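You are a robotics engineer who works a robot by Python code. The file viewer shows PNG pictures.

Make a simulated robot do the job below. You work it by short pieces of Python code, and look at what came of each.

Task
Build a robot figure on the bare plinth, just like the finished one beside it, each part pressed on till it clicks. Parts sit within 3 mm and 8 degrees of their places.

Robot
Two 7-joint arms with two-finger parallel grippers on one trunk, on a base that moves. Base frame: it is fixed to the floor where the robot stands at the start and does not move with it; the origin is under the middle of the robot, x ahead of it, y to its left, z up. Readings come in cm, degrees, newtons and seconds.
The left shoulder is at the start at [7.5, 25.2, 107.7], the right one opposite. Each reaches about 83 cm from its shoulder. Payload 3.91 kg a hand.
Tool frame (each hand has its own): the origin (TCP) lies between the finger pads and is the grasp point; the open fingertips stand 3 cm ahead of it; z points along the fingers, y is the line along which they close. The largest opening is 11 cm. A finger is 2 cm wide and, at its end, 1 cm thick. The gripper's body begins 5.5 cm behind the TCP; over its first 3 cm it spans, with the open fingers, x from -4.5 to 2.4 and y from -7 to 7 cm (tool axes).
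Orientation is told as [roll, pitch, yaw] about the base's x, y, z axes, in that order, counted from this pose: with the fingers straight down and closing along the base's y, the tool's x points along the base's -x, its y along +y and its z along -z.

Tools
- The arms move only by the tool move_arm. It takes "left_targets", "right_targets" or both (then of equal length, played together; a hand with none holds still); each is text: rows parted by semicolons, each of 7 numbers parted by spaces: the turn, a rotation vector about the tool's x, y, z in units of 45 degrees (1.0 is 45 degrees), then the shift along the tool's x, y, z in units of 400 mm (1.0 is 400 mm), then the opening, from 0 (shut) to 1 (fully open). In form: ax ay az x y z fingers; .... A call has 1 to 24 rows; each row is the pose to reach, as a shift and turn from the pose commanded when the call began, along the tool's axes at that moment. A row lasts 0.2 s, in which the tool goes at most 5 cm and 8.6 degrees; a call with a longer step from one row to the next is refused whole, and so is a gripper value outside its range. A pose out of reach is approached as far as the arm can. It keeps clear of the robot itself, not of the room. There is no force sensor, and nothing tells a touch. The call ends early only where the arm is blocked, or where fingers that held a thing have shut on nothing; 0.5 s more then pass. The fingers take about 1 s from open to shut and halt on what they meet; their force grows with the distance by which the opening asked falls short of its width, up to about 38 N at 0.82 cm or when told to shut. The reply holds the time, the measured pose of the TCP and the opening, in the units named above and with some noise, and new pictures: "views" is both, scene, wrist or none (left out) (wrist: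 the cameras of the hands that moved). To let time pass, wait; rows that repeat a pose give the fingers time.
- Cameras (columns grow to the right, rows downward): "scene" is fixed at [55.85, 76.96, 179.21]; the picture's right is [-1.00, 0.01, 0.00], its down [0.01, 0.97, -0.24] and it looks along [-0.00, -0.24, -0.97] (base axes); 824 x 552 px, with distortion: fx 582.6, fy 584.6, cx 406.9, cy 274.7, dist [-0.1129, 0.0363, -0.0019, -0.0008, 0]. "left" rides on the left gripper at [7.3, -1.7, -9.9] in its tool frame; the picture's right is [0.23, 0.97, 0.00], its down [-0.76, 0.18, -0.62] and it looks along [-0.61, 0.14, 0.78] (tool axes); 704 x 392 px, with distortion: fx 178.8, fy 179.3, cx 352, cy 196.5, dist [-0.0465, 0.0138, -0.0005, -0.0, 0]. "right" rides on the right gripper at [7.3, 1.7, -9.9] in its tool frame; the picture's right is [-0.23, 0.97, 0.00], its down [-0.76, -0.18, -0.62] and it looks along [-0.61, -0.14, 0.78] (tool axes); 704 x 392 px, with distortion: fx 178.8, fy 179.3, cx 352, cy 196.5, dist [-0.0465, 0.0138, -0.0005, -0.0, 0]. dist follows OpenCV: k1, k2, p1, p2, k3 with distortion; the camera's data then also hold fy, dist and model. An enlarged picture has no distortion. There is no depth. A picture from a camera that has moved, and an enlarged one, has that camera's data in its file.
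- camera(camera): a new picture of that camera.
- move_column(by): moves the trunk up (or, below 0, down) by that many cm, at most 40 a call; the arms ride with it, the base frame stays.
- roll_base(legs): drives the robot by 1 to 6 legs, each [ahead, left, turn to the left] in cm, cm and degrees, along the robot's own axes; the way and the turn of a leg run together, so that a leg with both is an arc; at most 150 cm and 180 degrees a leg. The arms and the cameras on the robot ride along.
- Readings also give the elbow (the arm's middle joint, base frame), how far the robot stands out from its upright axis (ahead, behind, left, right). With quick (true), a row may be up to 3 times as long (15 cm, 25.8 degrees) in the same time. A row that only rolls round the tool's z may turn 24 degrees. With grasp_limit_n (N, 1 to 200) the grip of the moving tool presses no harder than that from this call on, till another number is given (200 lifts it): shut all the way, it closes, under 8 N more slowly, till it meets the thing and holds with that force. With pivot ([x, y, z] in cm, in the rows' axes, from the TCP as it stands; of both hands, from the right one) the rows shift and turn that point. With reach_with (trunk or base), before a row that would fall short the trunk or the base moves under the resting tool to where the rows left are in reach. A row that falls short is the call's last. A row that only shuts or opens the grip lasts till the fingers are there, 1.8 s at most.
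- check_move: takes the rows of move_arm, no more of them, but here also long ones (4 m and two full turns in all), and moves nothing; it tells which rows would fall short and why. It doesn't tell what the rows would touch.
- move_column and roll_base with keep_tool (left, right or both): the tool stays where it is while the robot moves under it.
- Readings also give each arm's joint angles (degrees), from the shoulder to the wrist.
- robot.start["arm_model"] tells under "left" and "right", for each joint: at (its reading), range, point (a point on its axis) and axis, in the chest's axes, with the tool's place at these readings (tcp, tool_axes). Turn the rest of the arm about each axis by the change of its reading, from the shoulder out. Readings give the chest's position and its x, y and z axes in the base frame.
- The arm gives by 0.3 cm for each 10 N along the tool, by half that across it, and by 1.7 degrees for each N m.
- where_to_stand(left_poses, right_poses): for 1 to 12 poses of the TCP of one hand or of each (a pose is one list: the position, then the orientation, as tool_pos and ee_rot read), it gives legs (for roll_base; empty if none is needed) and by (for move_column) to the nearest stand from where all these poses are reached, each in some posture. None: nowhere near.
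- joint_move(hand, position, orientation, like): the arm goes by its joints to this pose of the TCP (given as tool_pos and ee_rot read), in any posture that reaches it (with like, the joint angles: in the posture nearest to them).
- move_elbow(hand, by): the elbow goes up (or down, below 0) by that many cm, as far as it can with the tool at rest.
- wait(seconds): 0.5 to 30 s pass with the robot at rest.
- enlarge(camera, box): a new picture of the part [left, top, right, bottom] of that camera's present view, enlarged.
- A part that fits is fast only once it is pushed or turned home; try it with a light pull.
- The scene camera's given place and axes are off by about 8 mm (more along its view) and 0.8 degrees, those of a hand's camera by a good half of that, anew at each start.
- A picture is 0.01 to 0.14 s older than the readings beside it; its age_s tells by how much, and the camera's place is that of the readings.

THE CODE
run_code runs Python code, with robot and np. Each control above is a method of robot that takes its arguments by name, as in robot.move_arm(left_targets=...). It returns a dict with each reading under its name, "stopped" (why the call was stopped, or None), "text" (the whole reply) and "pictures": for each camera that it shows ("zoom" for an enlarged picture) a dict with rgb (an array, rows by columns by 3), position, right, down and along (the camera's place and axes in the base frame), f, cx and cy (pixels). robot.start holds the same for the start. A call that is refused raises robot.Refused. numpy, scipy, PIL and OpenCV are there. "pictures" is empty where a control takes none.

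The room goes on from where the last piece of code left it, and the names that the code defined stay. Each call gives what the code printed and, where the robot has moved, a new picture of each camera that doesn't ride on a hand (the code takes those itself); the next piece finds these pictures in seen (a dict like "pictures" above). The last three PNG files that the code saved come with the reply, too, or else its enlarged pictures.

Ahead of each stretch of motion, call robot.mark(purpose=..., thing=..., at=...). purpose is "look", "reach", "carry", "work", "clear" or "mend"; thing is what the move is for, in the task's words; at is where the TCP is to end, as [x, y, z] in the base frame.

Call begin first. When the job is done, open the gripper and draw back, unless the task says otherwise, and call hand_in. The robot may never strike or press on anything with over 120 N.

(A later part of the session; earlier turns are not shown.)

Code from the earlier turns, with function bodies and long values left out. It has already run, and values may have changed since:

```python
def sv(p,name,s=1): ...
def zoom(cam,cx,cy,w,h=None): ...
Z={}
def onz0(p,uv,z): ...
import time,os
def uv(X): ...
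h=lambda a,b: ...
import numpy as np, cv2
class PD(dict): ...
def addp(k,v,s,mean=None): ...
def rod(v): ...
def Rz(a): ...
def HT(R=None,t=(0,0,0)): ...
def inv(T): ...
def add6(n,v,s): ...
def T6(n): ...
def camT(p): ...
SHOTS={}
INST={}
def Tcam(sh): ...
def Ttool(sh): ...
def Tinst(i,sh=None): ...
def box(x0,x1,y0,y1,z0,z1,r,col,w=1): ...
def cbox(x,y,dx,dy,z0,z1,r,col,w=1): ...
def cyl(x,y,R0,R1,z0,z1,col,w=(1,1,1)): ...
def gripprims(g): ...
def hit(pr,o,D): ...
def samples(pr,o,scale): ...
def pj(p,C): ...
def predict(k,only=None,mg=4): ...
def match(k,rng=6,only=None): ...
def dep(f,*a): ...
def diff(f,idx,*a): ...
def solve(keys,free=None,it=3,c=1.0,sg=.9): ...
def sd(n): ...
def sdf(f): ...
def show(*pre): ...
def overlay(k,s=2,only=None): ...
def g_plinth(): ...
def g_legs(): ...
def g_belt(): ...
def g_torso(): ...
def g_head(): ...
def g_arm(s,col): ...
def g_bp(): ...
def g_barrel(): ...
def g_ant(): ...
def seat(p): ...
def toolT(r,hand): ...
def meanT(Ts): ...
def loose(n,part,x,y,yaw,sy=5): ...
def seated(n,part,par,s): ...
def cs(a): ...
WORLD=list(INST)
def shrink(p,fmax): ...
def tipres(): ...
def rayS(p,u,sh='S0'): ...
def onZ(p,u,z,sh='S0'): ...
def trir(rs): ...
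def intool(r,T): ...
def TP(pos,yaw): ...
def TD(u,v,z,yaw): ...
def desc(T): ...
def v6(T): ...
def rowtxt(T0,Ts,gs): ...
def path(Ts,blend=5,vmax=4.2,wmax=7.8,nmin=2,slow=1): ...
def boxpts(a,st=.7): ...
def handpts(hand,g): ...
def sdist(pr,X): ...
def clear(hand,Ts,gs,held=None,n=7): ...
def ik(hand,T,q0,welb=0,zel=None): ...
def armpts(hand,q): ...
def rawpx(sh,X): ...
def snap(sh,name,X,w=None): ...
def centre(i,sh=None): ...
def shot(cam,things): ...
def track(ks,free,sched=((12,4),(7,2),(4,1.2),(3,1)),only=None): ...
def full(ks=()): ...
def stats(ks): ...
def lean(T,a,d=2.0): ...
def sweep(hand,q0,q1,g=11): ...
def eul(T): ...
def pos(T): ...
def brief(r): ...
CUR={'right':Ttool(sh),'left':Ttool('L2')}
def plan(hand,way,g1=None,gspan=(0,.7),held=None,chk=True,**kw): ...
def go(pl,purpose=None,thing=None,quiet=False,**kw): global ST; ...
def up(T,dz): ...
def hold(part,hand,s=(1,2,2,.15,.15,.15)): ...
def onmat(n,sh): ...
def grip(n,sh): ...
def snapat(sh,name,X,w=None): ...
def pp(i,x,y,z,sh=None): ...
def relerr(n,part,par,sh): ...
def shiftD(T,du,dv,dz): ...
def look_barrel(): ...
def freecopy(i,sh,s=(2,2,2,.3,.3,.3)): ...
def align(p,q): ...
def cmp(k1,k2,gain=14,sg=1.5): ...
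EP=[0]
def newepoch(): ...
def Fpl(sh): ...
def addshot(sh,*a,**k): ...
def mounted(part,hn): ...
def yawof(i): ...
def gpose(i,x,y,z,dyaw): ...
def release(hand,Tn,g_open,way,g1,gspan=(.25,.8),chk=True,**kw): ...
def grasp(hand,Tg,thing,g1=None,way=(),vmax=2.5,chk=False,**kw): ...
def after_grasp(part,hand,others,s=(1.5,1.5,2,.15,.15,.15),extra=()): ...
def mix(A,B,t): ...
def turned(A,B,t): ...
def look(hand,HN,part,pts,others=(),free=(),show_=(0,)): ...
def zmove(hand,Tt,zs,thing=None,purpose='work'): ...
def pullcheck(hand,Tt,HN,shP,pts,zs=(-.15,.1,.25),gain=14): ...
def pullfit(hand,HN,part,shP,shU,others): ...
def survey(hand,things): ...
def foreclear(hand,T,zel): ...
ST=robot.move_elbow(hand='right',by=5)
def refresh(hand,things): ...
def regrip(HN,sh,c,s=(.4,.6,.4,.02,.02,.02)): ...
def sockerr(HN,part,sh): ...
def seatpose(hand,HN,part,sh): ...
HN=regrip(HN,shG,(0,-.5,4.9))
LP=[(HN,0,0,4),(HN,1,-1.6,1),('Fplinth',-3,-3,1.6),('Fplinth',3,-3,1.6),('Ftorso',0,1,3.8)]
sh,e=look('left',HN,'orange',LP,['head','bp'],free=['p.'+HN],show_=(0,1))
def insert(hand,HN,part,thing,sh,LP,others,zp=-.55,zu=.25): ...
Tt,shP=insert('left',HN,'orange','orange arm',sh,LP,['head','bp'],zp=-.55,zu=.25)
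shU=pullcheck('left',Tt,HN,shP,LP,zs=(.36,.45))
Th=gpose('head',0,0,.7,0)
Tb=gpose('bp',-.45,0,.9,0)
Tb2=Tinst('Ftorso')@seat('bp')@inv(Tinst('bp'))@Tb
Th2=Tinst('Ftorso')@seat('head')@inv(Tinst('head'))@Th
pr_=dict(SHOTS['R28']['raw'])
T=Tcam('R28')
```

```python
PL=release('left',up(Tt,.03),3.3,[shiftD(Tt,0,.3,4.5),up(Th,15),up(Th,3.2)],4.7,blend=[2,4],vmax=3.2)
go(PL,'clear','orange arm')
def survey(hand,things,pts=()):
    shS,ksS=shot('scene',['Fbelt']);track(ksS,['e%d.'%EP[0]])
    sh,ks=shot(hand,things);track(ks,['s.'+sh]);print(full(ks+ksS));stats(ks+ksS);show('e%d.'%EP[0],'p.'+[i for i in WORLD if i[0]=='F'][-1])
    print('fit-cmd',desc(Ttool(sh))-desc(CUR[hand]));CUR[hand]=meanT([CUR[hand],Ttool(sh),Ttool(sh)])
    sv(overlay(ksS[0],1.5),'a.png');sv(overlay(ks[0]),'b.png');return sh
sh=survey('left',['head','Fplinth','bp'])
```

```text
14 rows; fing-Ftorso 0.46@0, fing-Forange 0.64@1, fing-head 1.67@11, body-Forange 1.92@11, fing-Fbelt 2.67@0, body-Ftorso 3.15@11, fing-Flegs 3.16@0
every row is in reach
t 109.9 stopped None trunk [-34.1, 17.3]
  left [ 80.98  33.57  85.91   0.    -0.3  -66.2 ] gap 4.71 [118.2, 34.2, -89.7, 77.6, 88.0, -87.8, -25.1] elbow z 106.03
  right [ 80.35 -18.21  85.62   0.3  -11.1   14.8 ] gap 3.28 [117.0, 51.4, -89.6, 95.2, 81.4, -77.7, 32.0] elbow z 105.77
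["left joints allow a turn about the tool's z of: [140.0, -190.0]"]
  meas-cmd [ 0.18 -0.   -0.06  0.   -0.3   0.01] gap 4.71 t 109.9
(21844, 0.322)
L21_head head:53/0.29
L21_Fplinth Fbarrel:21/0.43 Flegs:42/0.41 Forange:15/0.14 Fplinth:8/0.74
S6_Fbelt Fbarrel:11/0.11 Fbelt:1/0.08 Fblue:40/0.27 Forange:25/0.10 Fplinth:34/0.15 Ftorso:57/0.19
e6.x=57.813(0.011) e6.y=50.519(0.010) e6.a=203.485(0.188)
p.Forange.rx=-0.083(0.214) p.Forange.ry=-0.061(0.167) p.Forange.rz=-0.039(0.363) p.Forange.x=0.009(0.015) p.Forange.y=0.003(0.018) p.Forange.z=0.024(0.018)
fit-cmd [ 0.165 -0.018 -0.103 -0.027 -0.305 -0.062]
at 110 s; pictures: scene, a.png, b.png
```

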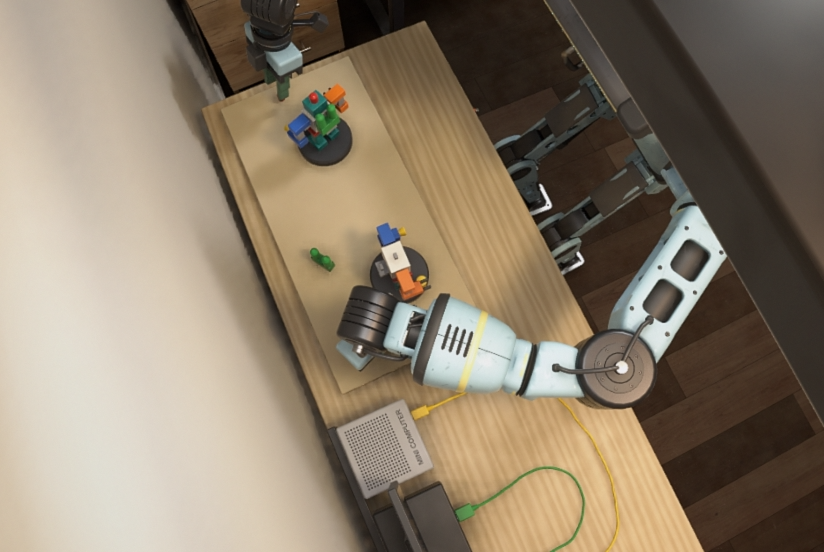

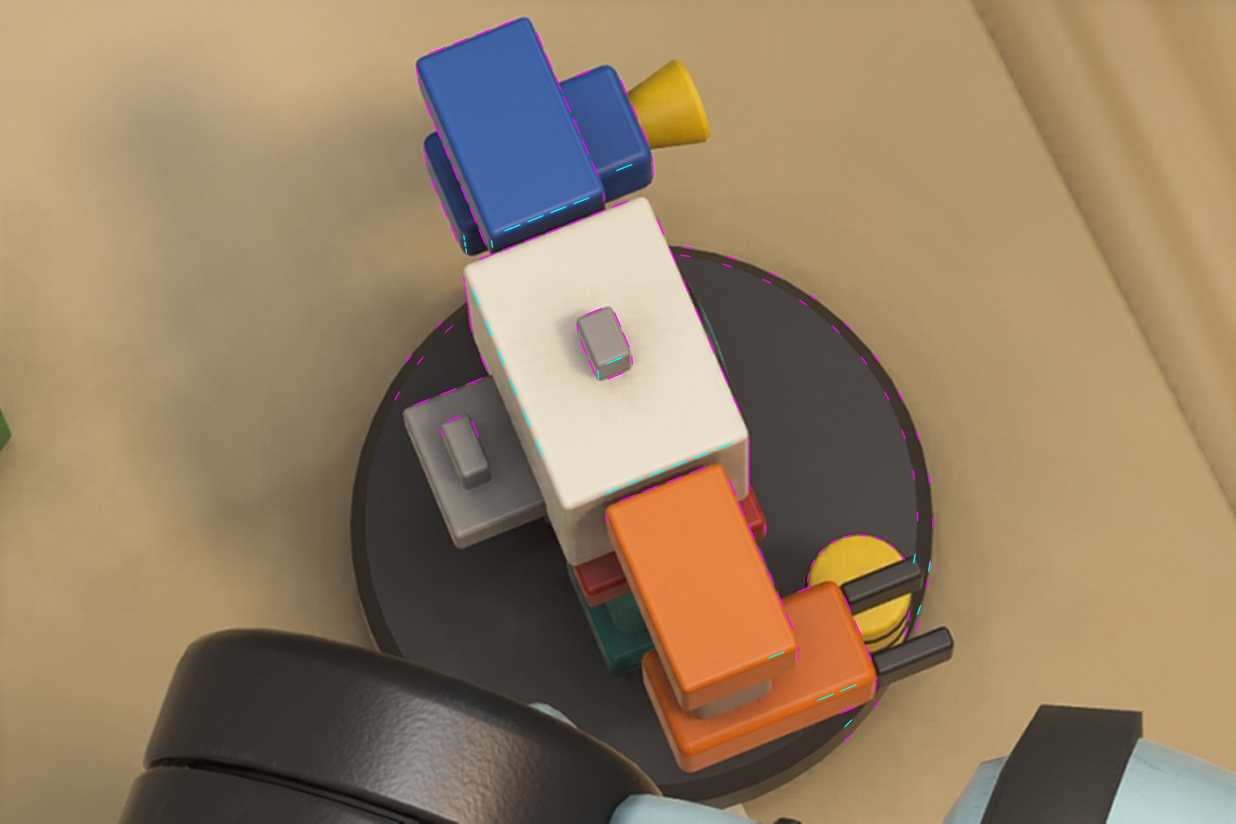

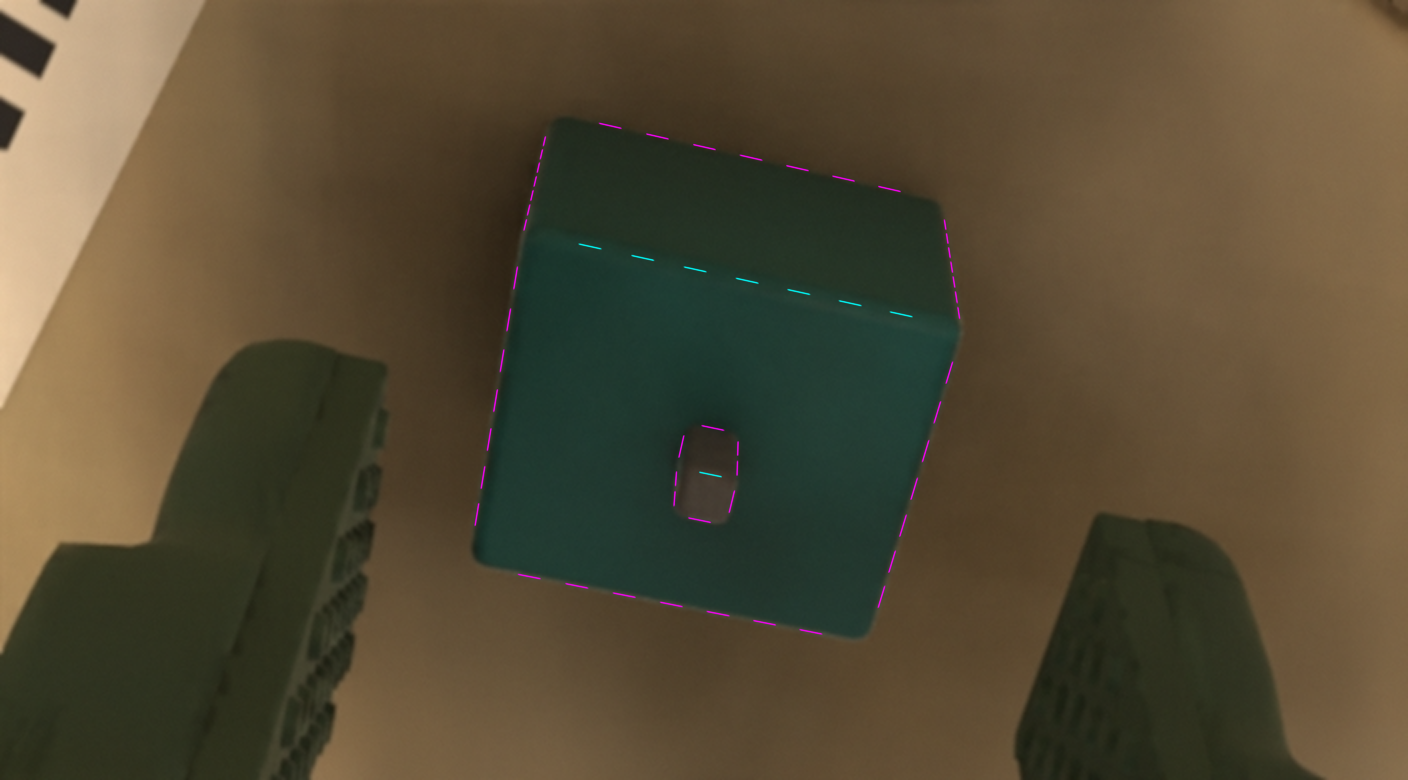

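```python
Th=gpose('head',0,0,.75,0)
grasp('left',Th,'head')
HN,sh=after_grasp('head','left',['Fplinth','Fbarrel'],extra=[]);os.remove('c.png');shG=sh
G=grip(HN,sh);Tt=Tinst('Ftorso')@seat('head')@inv(G);print(desc(Tt))
C=CUR['left']
PL=plan('left',[shiftD(C,.5,.4,5),turned(shiftD(C,0,0,16.5),Tt,.35),up(Tt,4),up(Tt,1.2)],held=('head',G),blend=[2,4,2],vmax=3.5)
```

```text
t 111.5 stopped None trunk [-34.1, 17.3]
  left [ 80.92  33.71  83.     0.3   -0.1  -66.3 ] gap 3.15 [115.4, 34.3, -90.3, 77.8, 85.7, -85.3, -24.9] elbow z 104.59
  right [ 80.35 -18.21  85.61   0.3  -11.1   14.8 ] gap 3.28 [117.0, 51.4, -89.6, 95.2, 81.4, -77.7, 32.0] elbow z 105.77
["left joints allow a turn about the tool's z of: [140.0, -200.0]"]
  meas-cmd [ 0.12  0.14  0.18  0.3  -0.1  -0.09] gap 3.15 t 111.5
(155, 0.629)
(21998, 0.323)
L22_Hhead Hhead:39/0.60
L22_Fplinth Fbarrel:9/0.42 Flegs:16/0.68 Fplinth:11/0.46
L22_Fbarrel Fbarrel:39/0.34 Flegs:13/0.59 Forange:3/0.25 Fplinth:24/0.64
p.Hhead.rx=-0.302(0.303) p.Hhead.ry=-0.014(0.325) p.Hhead.rz=-0.084(0.369) p.Hhead.x=0.146(0.017) p.Hhead.y=-0.019(0.015) p.Hhead.z=-0.068(0.049)
matz=79.080(0.045)
fit-cmd [-0.025  0.147  0.069  0.294  0.01  -0.083]
moved by [-0.001  0.035 -0.008 -0.008 -0.005 -0.164]
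[[-1.    -0.001  0.    -0.146]
 [-0.001  1.     0.005 -0.019]
 [-0.     0.005 -1.     3.818]
 [ 0.     0.     0.     1.   ]]
[ 73.604  23.532  95.43    0.287   0.245 179.758]
19 rows; part-Ftorso 0.40@18, part-mat 0.66@0, part-Forange 1.34@18, part-Fblue 1.37@18, fing-mat 1.47@0, fing-Ftorso 1.65@18, body-Forange 1.83@0
every row is in reach
at 112 s; pictures: scene, a.png
```

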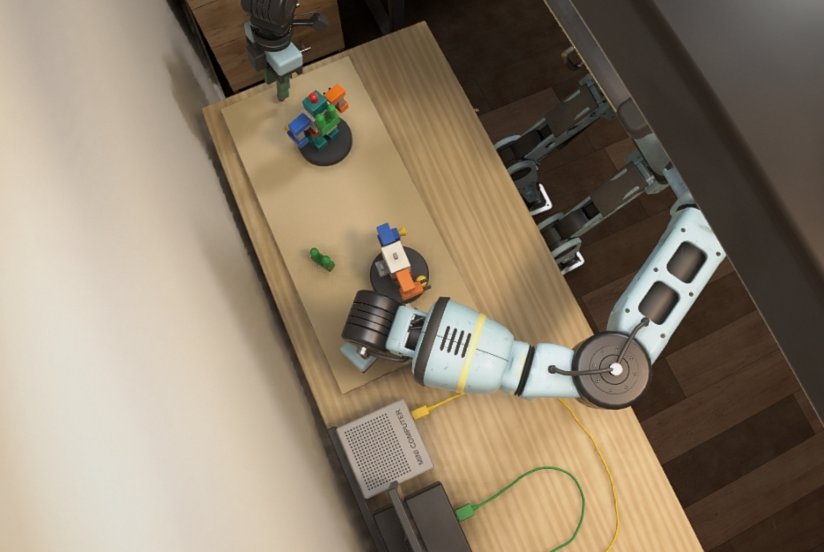

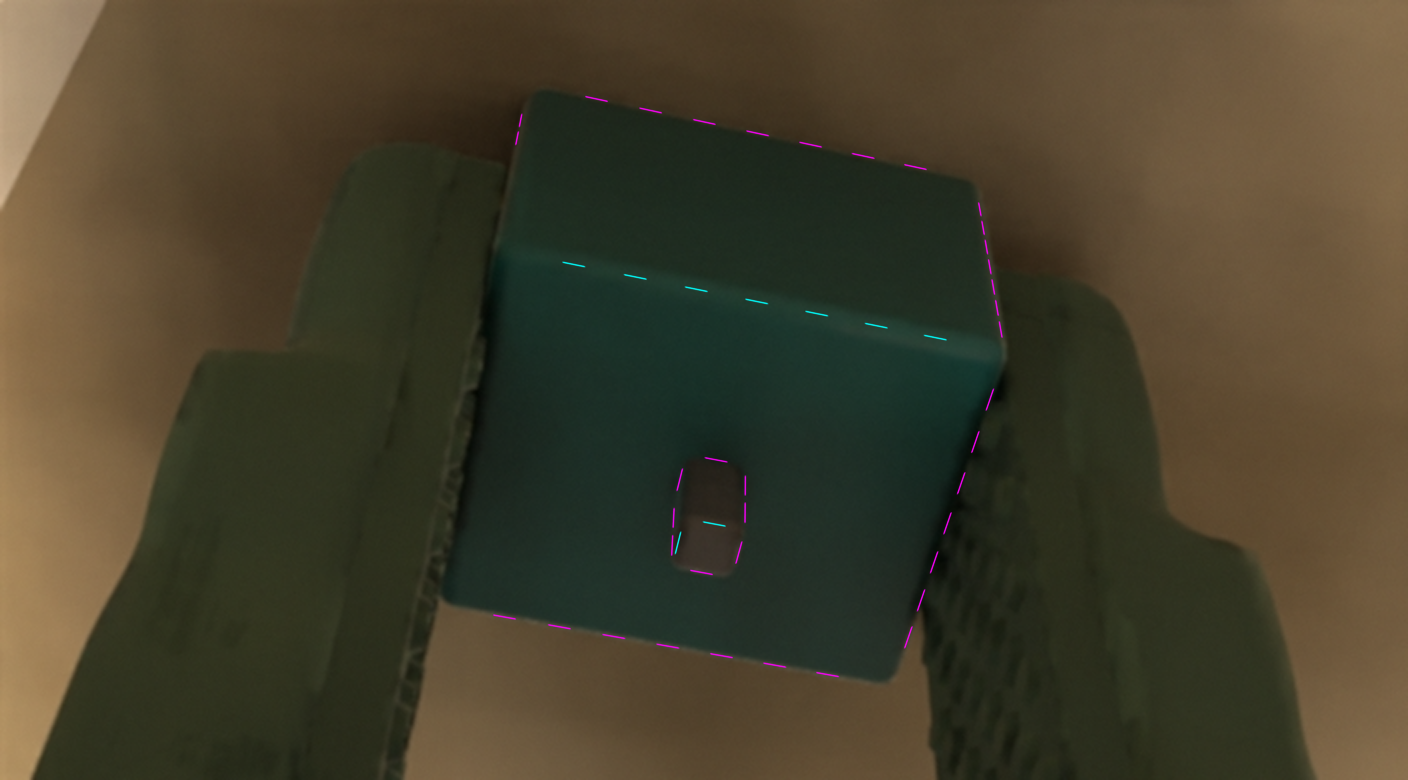

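```python
go(PL,'carry','head')
HN=regrip(HN,shG,(0,0,1.5),(.3,.3,.3,.015,.015,.015))
LP=[(HN,0,0,.5),('Ftorso',-2.5,0,1),('Ftorso',-1,4,3),('Ftorso',-1,-4,3)]
sh,e=look('left',HN,'head',LP,['bp','Rplinth'],free=['p.'+HN],show_=(0,1));show('p.'+HN)
```

```text
t 115.7 stopped None trunk [-34.1, 17.3]
  left [ 73.61  23.42  96.58   0.2    0.1  179.9 ] gap 3.12 [126.4, 29.4, -83.4, 93.9, 95.0, -98.5, -117.1] elbow z 110.59
  right [ 80.35 -18.19  85.62   0.3  -11.1   14.8 ] gap 3.28 [117.0, 51.4, -89.6, 95.1, 81.4, -77.6, 32.0] elbow z 106.1
["left joints allow a turn about the tool's z of: [50.0, -290.0]"]
  meas-cmd [ 0.   -0.11 -0.05 -0.09 -0.14  0.14] gap 3.12 t 115.7
(22842, 0.328)
L23_x0 Fbelt:1/0.66 Fblue:35/0.35 Forange:15/1.12 Fplinth:3/0.28 Ftorso:18/0.16 Hhead_:30/0.19
L23_x1 Fbarrel:3/0.31 Fbelt:10/0.54 Fblue:23/0.39 Flegs:22/1.04 Forange:37/0.48 Fplinth:37/0.22 Ftorso:73/0.34 Hhead_:7/0.36
L23_x2 Fbelt:4/0.79 Fblue:39/0.23 Flegs:6/1.02 Fplinth:9/0.32 Ftorso:36/0.35 Hhead_:17/0.28
L23_x3 Fbarrel:3/0.10 Fbelt:6/0.37 Flegs:14/1.16 Forange:51/0.36 Fplinth:6/0.11 Ftorso:56/0.52 Hhead_:11/0.27
L23_bp bp:62/0.58
L23_Rplinth Rbarrel:3/0.95 Rbelt:15/0.55 Rblue:9/0.74 Rbp:19/0.27 Rlegs:85/0.69 Rplinth:66/0.46 Rtorso:13/0.37
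fit-cmd [ 0.012 -0.117 -0.075 -0.027 -0.129  0.188]
part-seat (u,v,z,ru,rv,rz) [ 0.023 -0.135  1.134 -0.219 -0.178  0.223] sd [0.011 0.01  0.022 0.243 0.283 0.26 ]
p.Hhead_.rx=0.143(0.227) p.Hhead_.ry=0.141(0.244) p.Hhead_.rz=-0.031(0.242) p.Hhead_.x=-0.007(0.008) p.Hhead_.y=0.005(0.007) p.Hhead_.z=0.001(0.012)
at 116 s; pictures: scene, a.png, b.png
```

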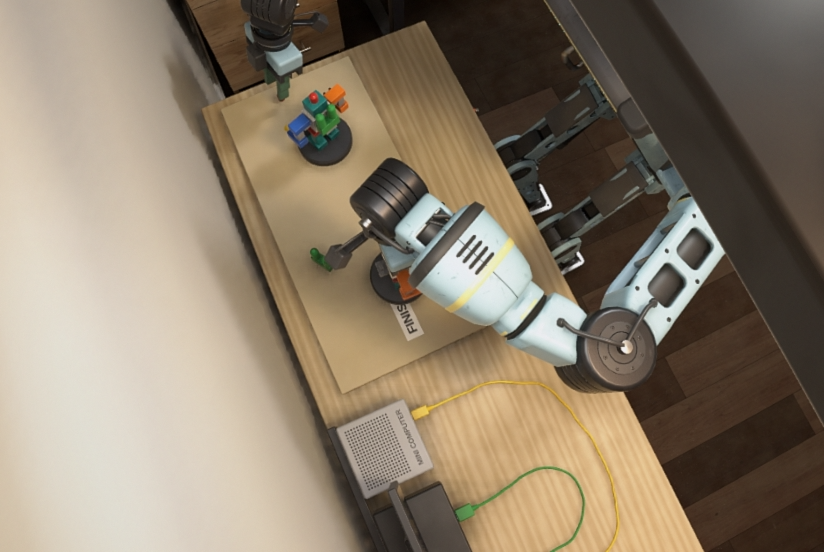

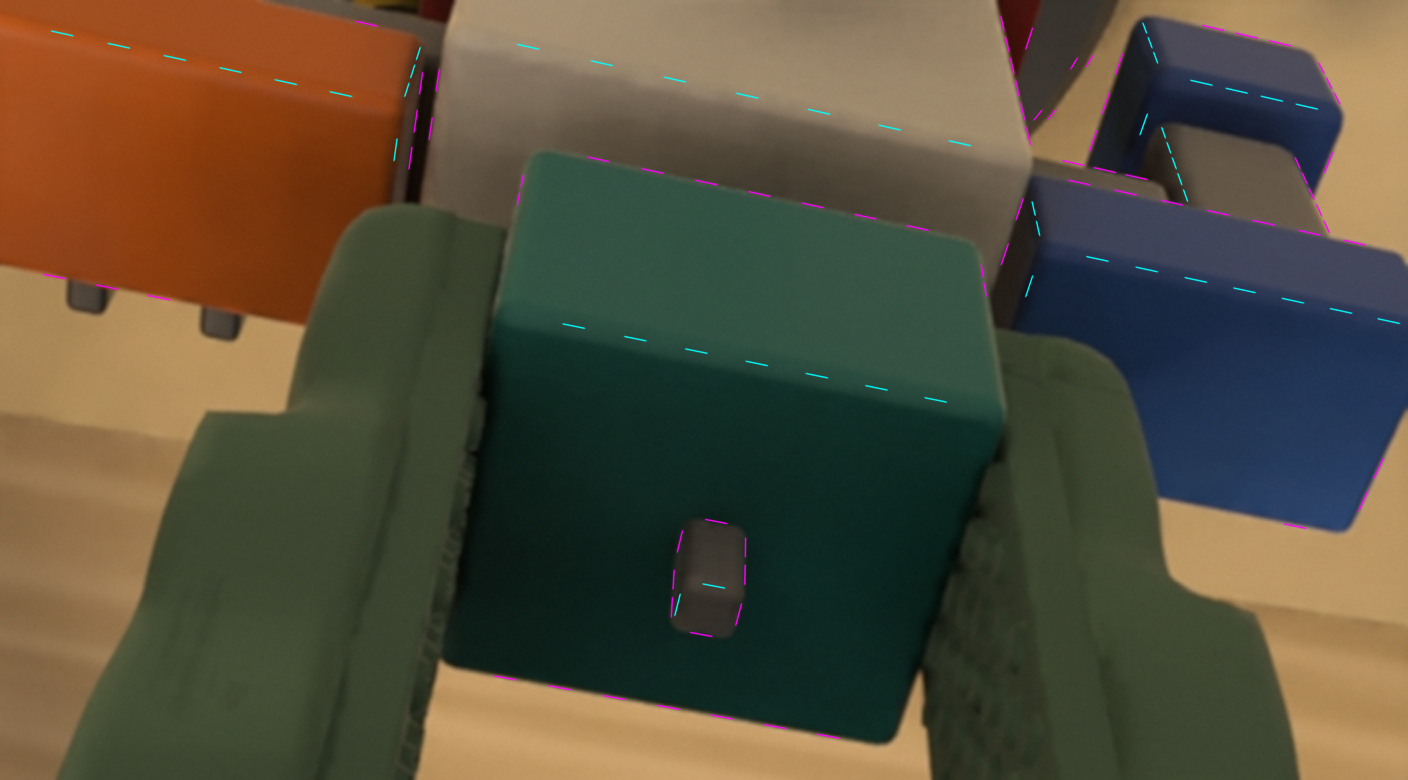

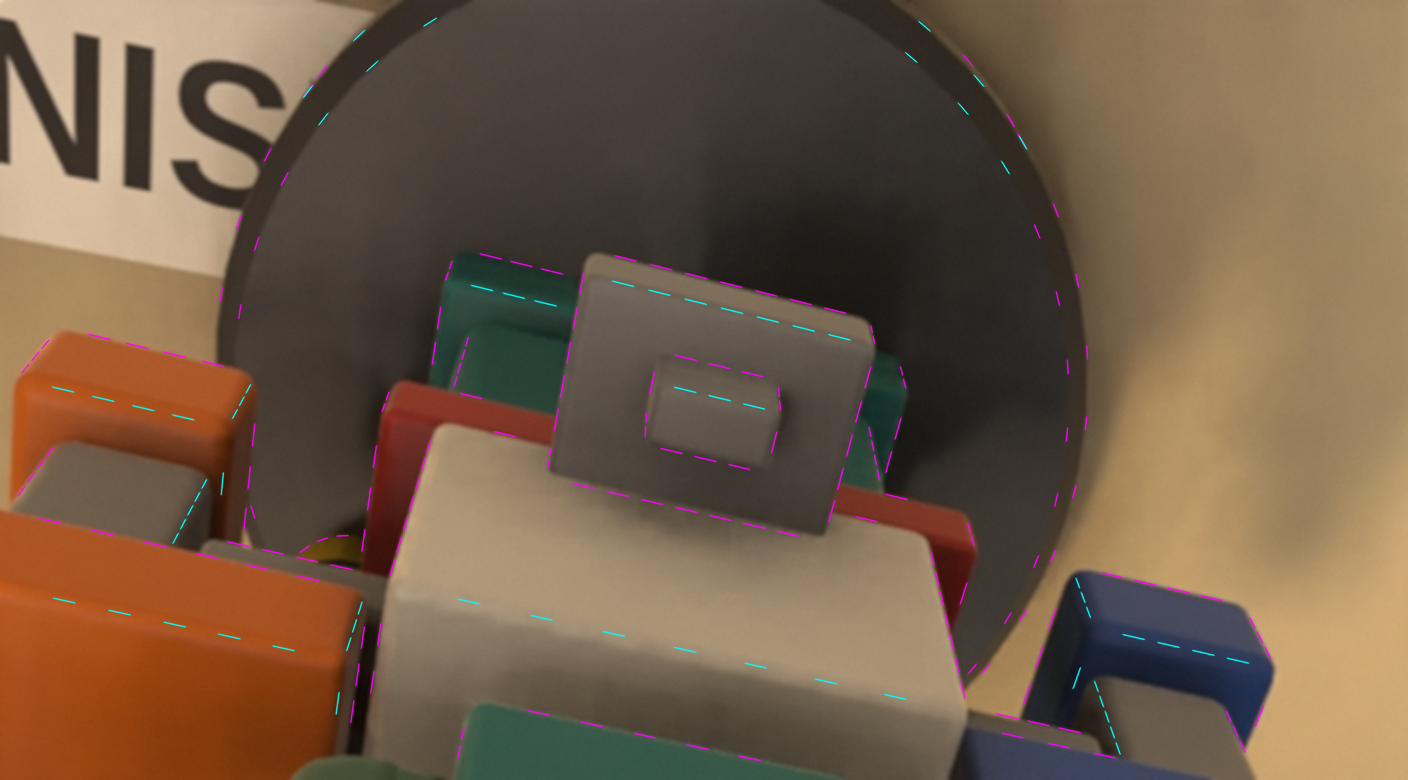

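```python
Tt,shP=insert('left',HN,'head','head',sh,LP,['bp','Rplinth'],zp=-.55,zu=.36)
```

```text
meas-cmd [ 0.07 -0.09  0.03  0.07 -0.01 -0.37] gap 3.12 t 117.1
  cmd 0.28 -> at 0.31
  meas-cmd [ 0.07 -0.01  0.56 -0.03  0.09 -0.37] gap 3.12 t 117.9
  cmd -0.55 -> at 0.01
(23667, 0.333)
L24_x0 Fbarrel:4/0.09 Fbelt:4/0.74 Fblue:29/0.34 Forange:15/0.22 Fplinth:5/0.07 Ftorso:25/0.29 Hhead_:31/0.33
L24_x1 Fbarrel:4/0.36 Fbelt:10/0.26 Fblue:21/0.32 Flegs:22/0.96 Forange:27/0.51 Fplinth:34/0.36 Ftorso:75/0.36 Hhead_:8/0.37
L24_x2 Fbelt:4/0.88 Fblue:37/0.34 Flegs:4/1.64 Fplinth:7/0.25 Ftorso:32/0.60 Hhead_:21/0.47
L24_x3 Fbarrel:4/0.07 Fbelt:6/0.26 Flegs:14/1.23 Forange:52/0.28 Fplinth:5/0.20 Ftorso:50/0.57 Hhead_:8/0.08
L24_bp bp:71/0.56
L24_Rplinth Rbarrel:3/1.33 Rbelt:10/0.54 Rblue:6/0.54 Rbp:12/0.42 Rlegs:89/0.86 Rplinth:64/0.48 Rtorso:12/0.54
fit-cmd [-0.021  0.008  0.505 -0.027  0.148 -0.283]
part-seat (u,v,z,ru,rv,rz) [-0.015  0.001 -0.033 -0.104 -0.272 -0.183] sd [0.009 0.008 0.019 0.193 0.23  0.201]
  meas-cmd [ 0.07  0.07 -0.18  0.07 -0.01 -0.37] gap 3.12 t 119.0
  cmd 0.36 -> at 0.18
static (269, 0.552) hand moved [0.049 0.053 0.21 ]
figure against hand, change (rx,ry,rz,x,y,z): [ 0.223  0.186  0.012  0.008 -0.002 -0.012] sd z 0.007 (501, 0.334)
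at 119 s; pictures: scene, p.png, a.png
```

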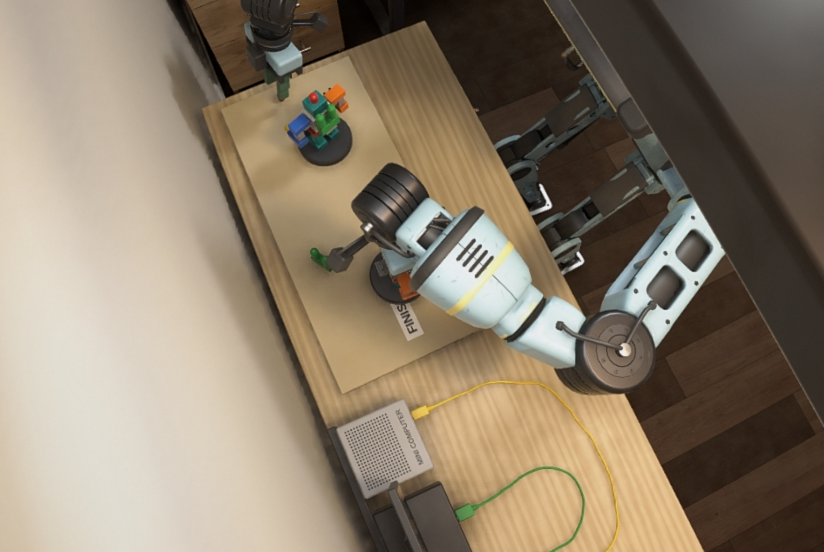

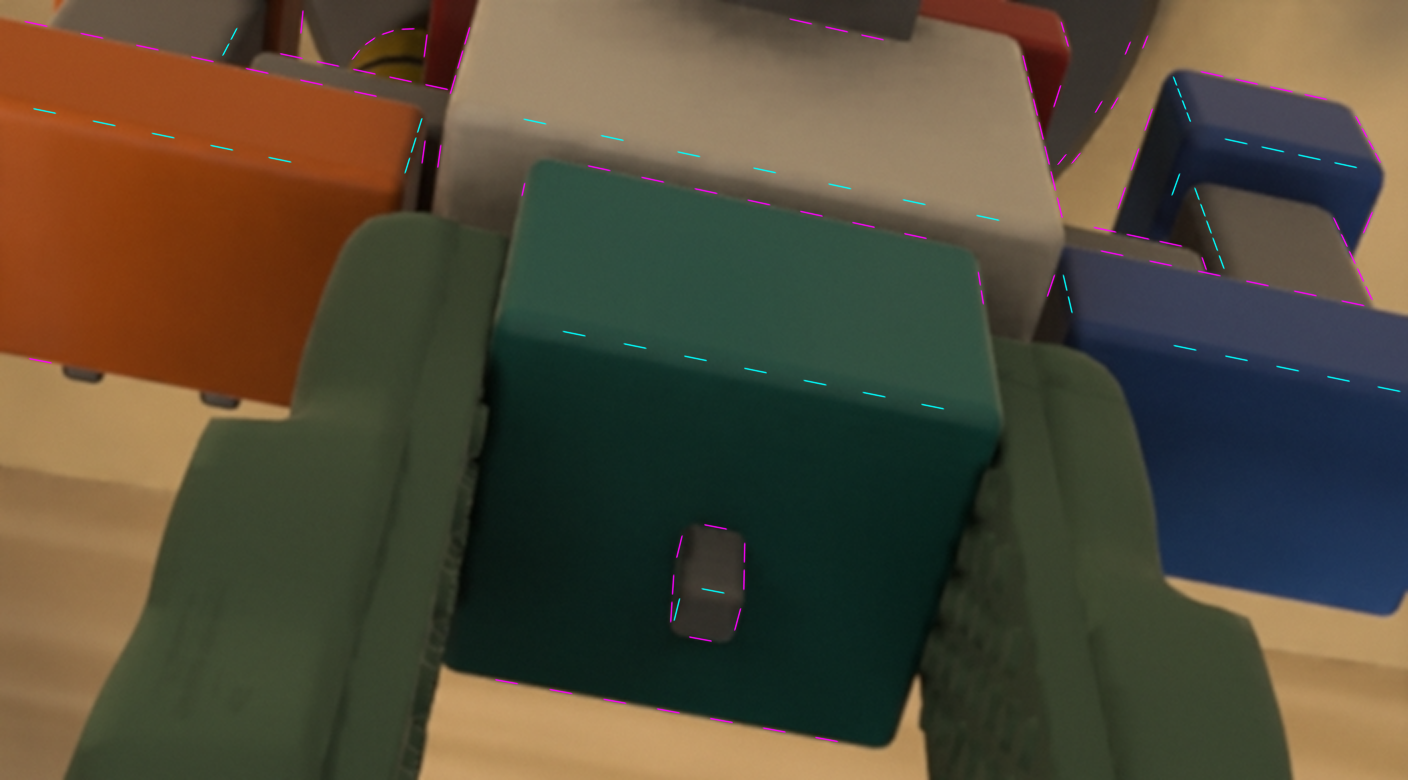

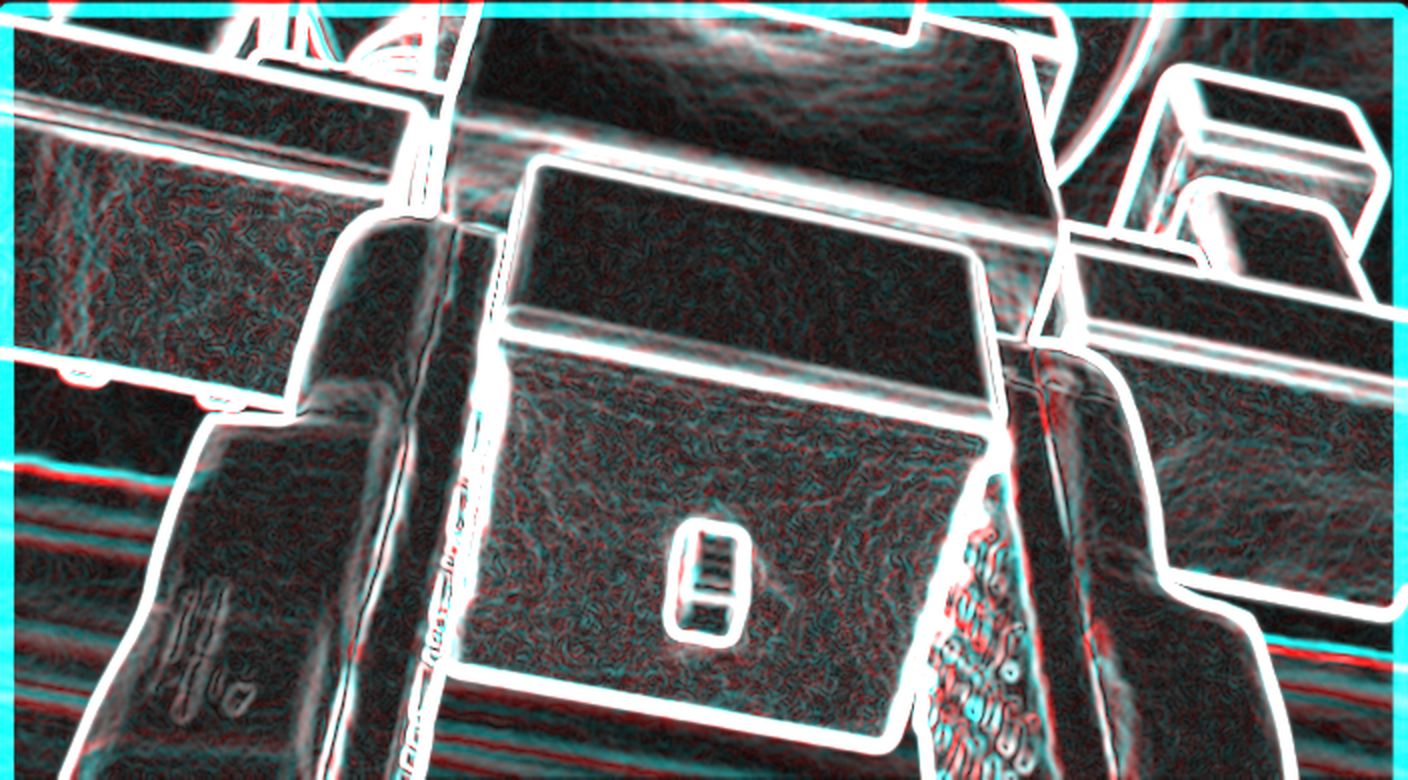

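```python
mounted('head',HN)
Tb=gpose('bp',-.6,0,.9,0)
PL=release('left',up(Tt,-.02),4.7,[up(Tt,5),shiftD(Tb,-1.5,0,16),up(Tb,5.5)],5.6,blend=[2,5],vmax=3.2)
print(foreclear('left',Tb,103))
```

```text
15 rows; cam-wall 0.30@12, fing-Forange 0.66@0, fing-Fblue 0.67@0, fing-Fhead 0.74@1, fing-Ftorso 0.80@0, fing-bp 1.61@12, body-Fhead 3.70@0
every row is in reach
[(np.float64(2.33), 'Fhead'), (np.float64(4.45), 'Ftorso')]
at 119 s; pictures: scene
```

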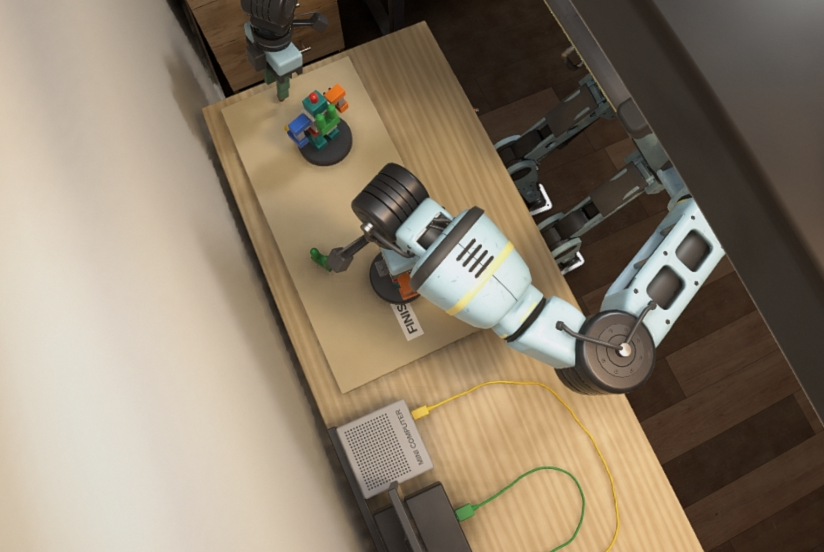

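```python
pz=zoom('scene',345,252,80);im=pz['rgb'].copy();T=toolT(ST,'left');Ci=inv(Tcam('S0'))
import itertools
cs_=[pj(pz,(Ci@T@[x,y,z,1])[:3]) for x,y,z in itertools.product((6.3,10.5),(0,-3.6),(-12.8,-8.9))]
for i in range(8):
    for b in (1,2,4):
        if not i&b: cv2.line(im,tuple(int(v) for v in cs_[i]),tuple(int(v) for v in cs_[i|b]),(255,0,255),1)
sv(im,'a.png')
print([uv(onZ(Z['R1belt'],h(*u_),78.7,'R1')) for u_ in [(400,705),(1000,558),(1400,457)]],[uv(onZ(Z['R1ho'],h(*u_),78.7,'R1')) for u_ in [(900,697),(1200,620)]])
```

```text
[array([95.02 , -5.614, 78.7  ]), array([94.632, 10.608, 78.7  ]), array([94.305, 20.439, 78.7  ])] [array([93.844, 32.221, 78.7  ]), array([93.595, 38.688, 78.7  ])]
at 119 s; pictures: a.png
```

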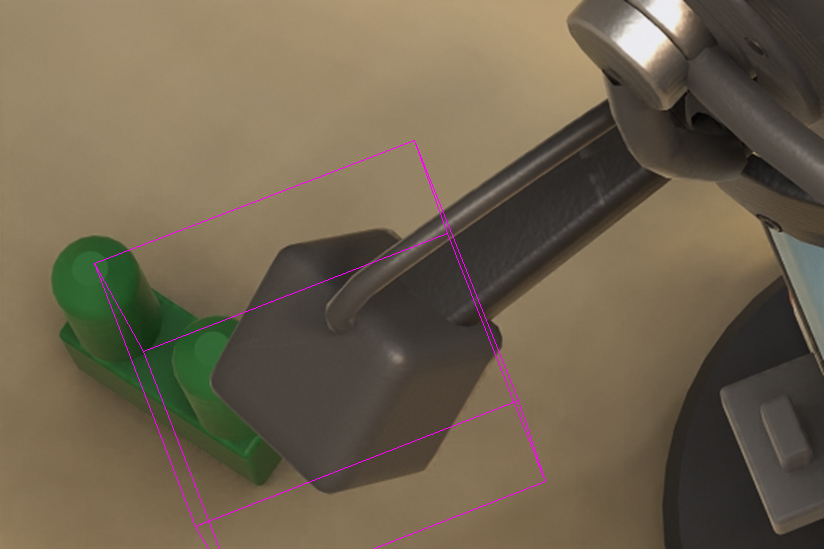

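```python
go(PL,'clear','head')
sh=refresh('left',['bp','Fplinth','Rplinth'])
Tb=gpose('bp',-.6,0,.85,0);print(foreclear('left',Tb,ST['left_elbow'][2]-3.2),clear('left',[Tb],[5.6]));show('e%d.'%EP[0])
```

```text
t 122.5 stopped None trunk [-34.1, 17.3]
  left [  85.2    16.4    88.61   -0.1     0.2  -146.9 ] gap 5.42 [121.0, 4.8, -89.2, 50.5, 89.0, -90.4, -103.2] elbow z 107.26
  right [ 80.36 -18.21  85.62   0.3  -11.1   14.8 ] gap 3.28 [117.0, 51.4, -89.6, 95.2, 81.4, -77.7, 32.0] elbow z 105.74
["left joints allow a turn about the tool's z of: [60.0, -270.0]"]
  meas-cmd [ 0.11 -0.02  0.13 -0.1   0.2  -0.48] gap 5.42 t 122.5
(23867, 0.334)
L26_bp bp:65/0.37
L26_Fplinth Fbarrel:12/0.30 Fbelt:1/0.17 Flegs:98/0.55 Fplinth:18/0.36 Ftorso:6/0.14
fit-cmd [ 0.065 -0.057  0.106 -0.057  0.141 -0.385]
[(np.float64(2.76), 'Fhead'), (np.float64(4.87), 'Ftorso')] cam-wall 0.30@0, fing-bp 0.81@0, fing-mat 0.85@0, body-bp 1.84@0, body-Ftorso 3.89@0, body-wall 4.10@0, wrist-wall 4.36@0
e7.x=57.902(0.018) e7.y=50.571(0.018) e7.a=203.304(0.199)
at 123 s; pictures: scene, a.png
```

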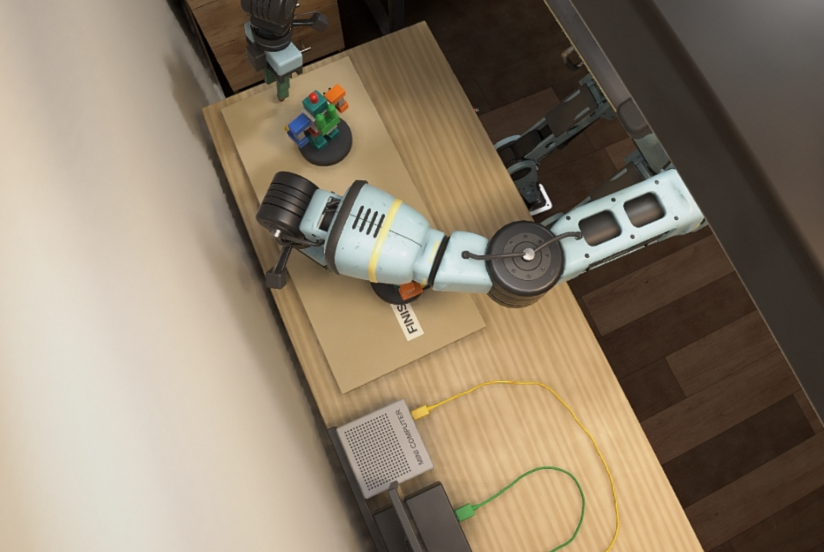

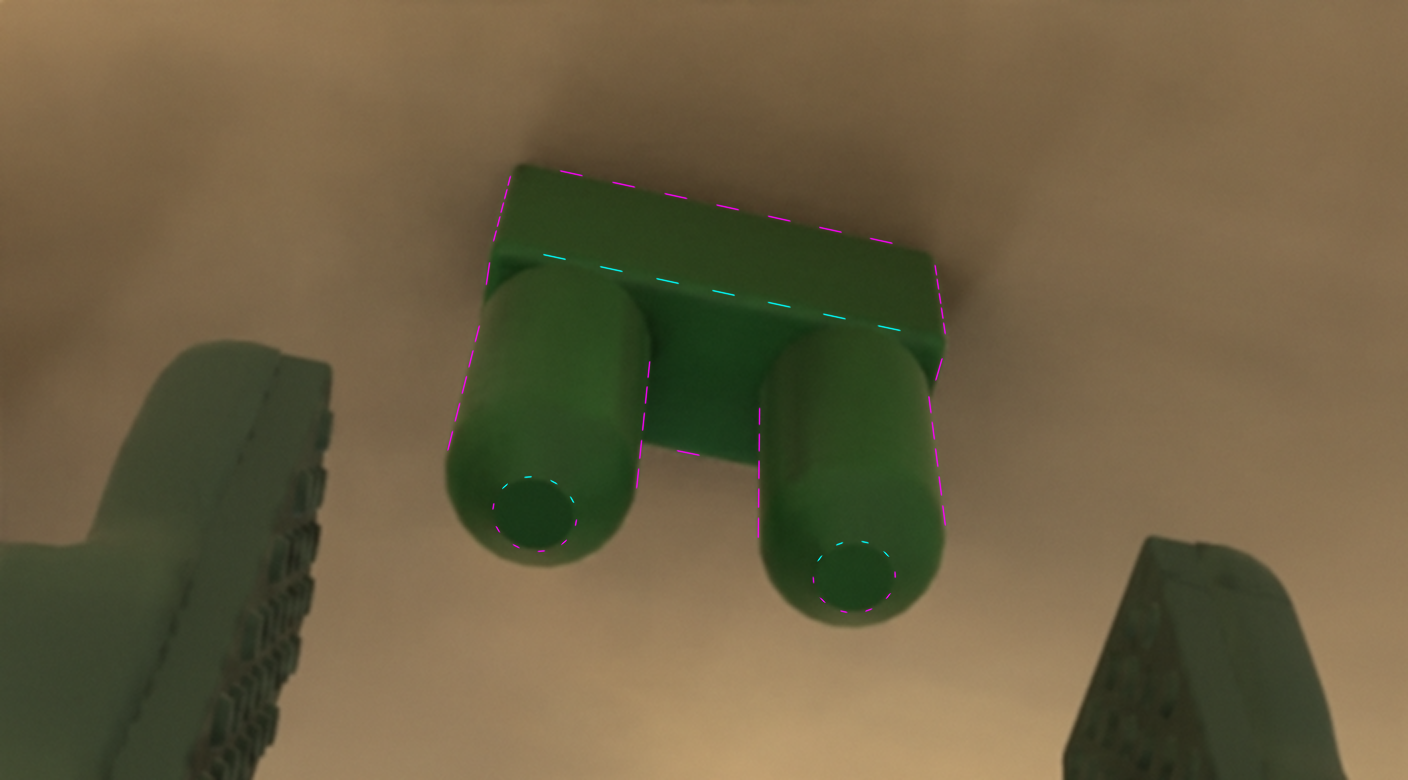

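```python
grasp('left',Tb,'green backpack',vmax=2.2)
HN,sh=after_grasp('bp','left',['Fplinth'],extra=[(0,0,4)]);os.remove('c.png');shG=sh
G=grip(HN,sh);Tt=Tinst('Ftorso')@seat('bp')@inv(G);print(desc(Tt))
C=CUR['left']
PL=plan('left',[shiftD(C,-.6,0,6),turned(shiftD(Tt,2.5,-1,3),C,.05),shiftD(Tt,.35,0,1.25)],held=('bp',G),blend=[3,2],vmax=2.6)
```

```text
t 124.7 stopped None trunk [-34.1, 17.3]
  left [  85.01   16.47   83.      0.1     0.1  -146.1 ] gap 3.95 [115.7, 4.6, -89.9, 49.9, 85.8, -86.1, -103.0] elbow z 104.35
  right [ 80.35 -18.21  85.61   0.3  -11.1   14.8 ] gap 3.28 [117.0, 51.4, -89.6, 95.2, 81.4, -77.7, 32.0] elbow z 105.74
["left joints allow a turn about the tool's z of: [60.0, -270.0]"]
  meas-cmd [-0.08  0.05  0.07  0.1   0.1   0.32] gap 3.95 t 124.7
(131, 0.454)
(23998, 0.333)
L27_Hbp Hbp:57/0.39
L27_Fplinth Flegs:13/0.21 Fplinth:14/0.32
L27_x0 Hbp:47/0.49
p.Hbp.rx=0.111(0.172) p.Hbp.ry=-0.451(0.157) p.Hbp.rz=0.062(0.225) p.Hbp.x=-0.031(0.017) p.Hbp.y=0.010(0.015) p.Hbp.z=-0.060(0.048)
matz=79.086(0.043)
fit-cmd [-0.05   0.051  0.073 -0.005  0.125  0.236]
moved by [-0.028 -0.058  0.004  0.107 -0.326  0.301]
[[-1.     0.001  0.008 -0.569]
 [ 0.001  1.    -0.002  0.01 ]
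 [-0.008 -0.002 -1.     3.91 ]
 [ 0.     0.     0.     1.   ]]
[ 76.606  23.526  92.515  -0.056   0.65  179.515]
11 rows; cam-wall 0.41@0, part-mat 0.44@0, part-Ftorso 0.45@10, part-Fhead 0.66@10, fing-Ftorso 0.80@10, fing-Fhead 0.92@10, part-Forange 1.12@10
every row is in reach
at 125 s; pictures: scene, a.png
```

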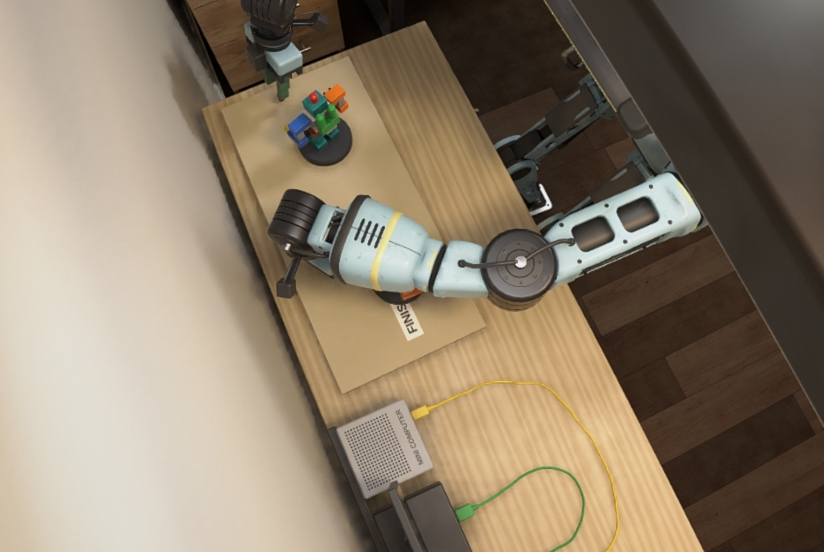

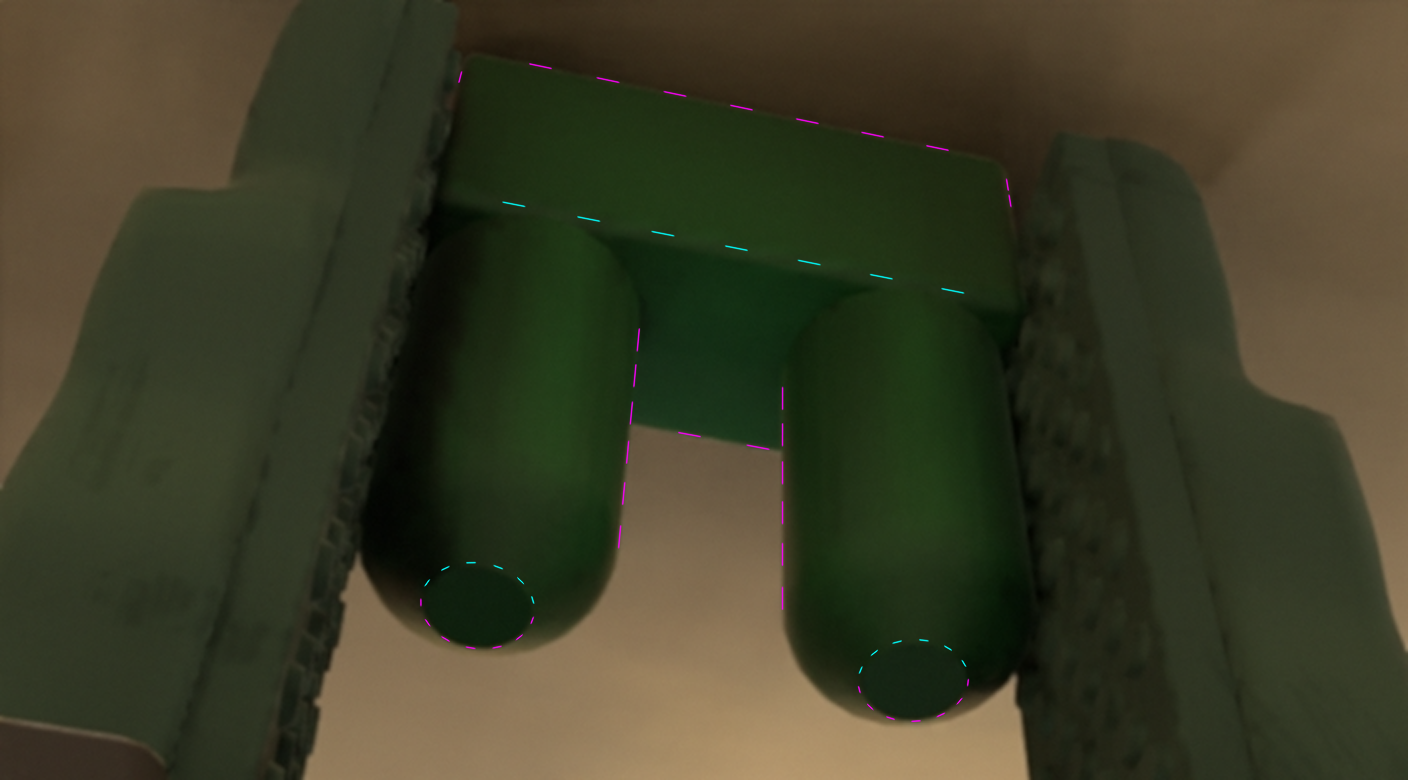

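```python
go(PL,'carry','green backpack')
HN=regrip(HN,shG,(0,0,2.5),(.3,.3,.3,.015,.015,.015))
LP=[(HN,0,0,2),('Flegs',-2.5,0,4),('Ftorso',-1,5,1),('Ftorso',-1,-5,1),('Fhead',0,0,1)]
sh,e=look('left',HN,'bp',LP,['Rplinth'],free=['p.'+HN,'e%d.'%EP[0]],show_=(0,1));show('p.'+HN,'p.Fhead')
```

```text
t 127.2 stopped None trunk [-34.1, 17.3]
  left [ 77.09  23.48  93.75  -0.1    0.3  179.5 ] gap 3.95 [124.3, 26.6, -85.7, 86.0, 92.0, -95.6, -123.2] elbow z 109.71
  right [ 80.35 -18.22  85.61   0.3  -11.1   14.8 ] gap 3.28 [116.9, 51.4, -89.6, 95.1, 81.4, -77.6, 32.0] elbow z 106.1
["left joints allow a turn about the tool's z of: [40.0, -290.0]"]
  meas-cmd [ 0.13 -0.04 -0.02 -0.04 -0.35 -0.01] gap 3.95 t 127.2
(24585, 0.336)
L28_x0 Fhead:2/0.29 Flegs:18/1.84 Forange:6/0.22 Fplinth:6/0.18 Ftorso:17/0.29 Hbp_:50/0.90
L28_x1 Flegs:41/0.54 Forange:5/0.22 Fplinth:47/0.39 Ftorso:17/0.46 Hbp_:15/0.62
L28_x2 Fblue:1/0.64 Fhead:4/0.37 Flegs:5/1.33 Fplinth:1/0.24 Ftorso:10/0.57 Hbp_:44/0.63
L28_x3 Fhead:2/0.43 Flegs:19/0.78 Forange:5/0.27 Fplinth:5/0.17 Ftorso:9/0.22 Hbp_:14/0.25
L28_x4 Fblue:1/0.14 Fhead:9/0.89 Hbp_:39/1.16
L28_Rplinth Rbelt:13/0.65 Rblue:9/0.29 Rbp:6/0.05 Rlegs:82/0.74 Rplinth:74/0.38 Rtorso:11/0.40
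fit-cmd [ 0.075  0.058 -0.088  0.025 -0.381 -0.001]
part-seat (u,v,z,ru,rv,rz) [ 0.419  0.06   1.183 -0.023 -0.494 -0.063] sd [0.016 0.01  0.028 0.132 0.183 0.183]
p.Hbp_.rx=-0.064(0.157) p.Hbp_.ry=0.775(0.140) p.Hbp_.rz=0.045(0.204) p.Hbp_.x=0.014(0.009) p.Hbp_.y=0.001(0.005) p.Hbp_.z=0.017(0.012)
p.Fhead.rx=0.005(0.399) p.Fhead.ry=0.055(0.390) p.Fhead.rz=-0.094(1.421) p.Fhead.x=0.015(0.022) p.Fhead.y=-0.000(0.030) p.Fhead.z=0.012(0.025)
at 127 s; pictures: scene, a.png, b.png
```

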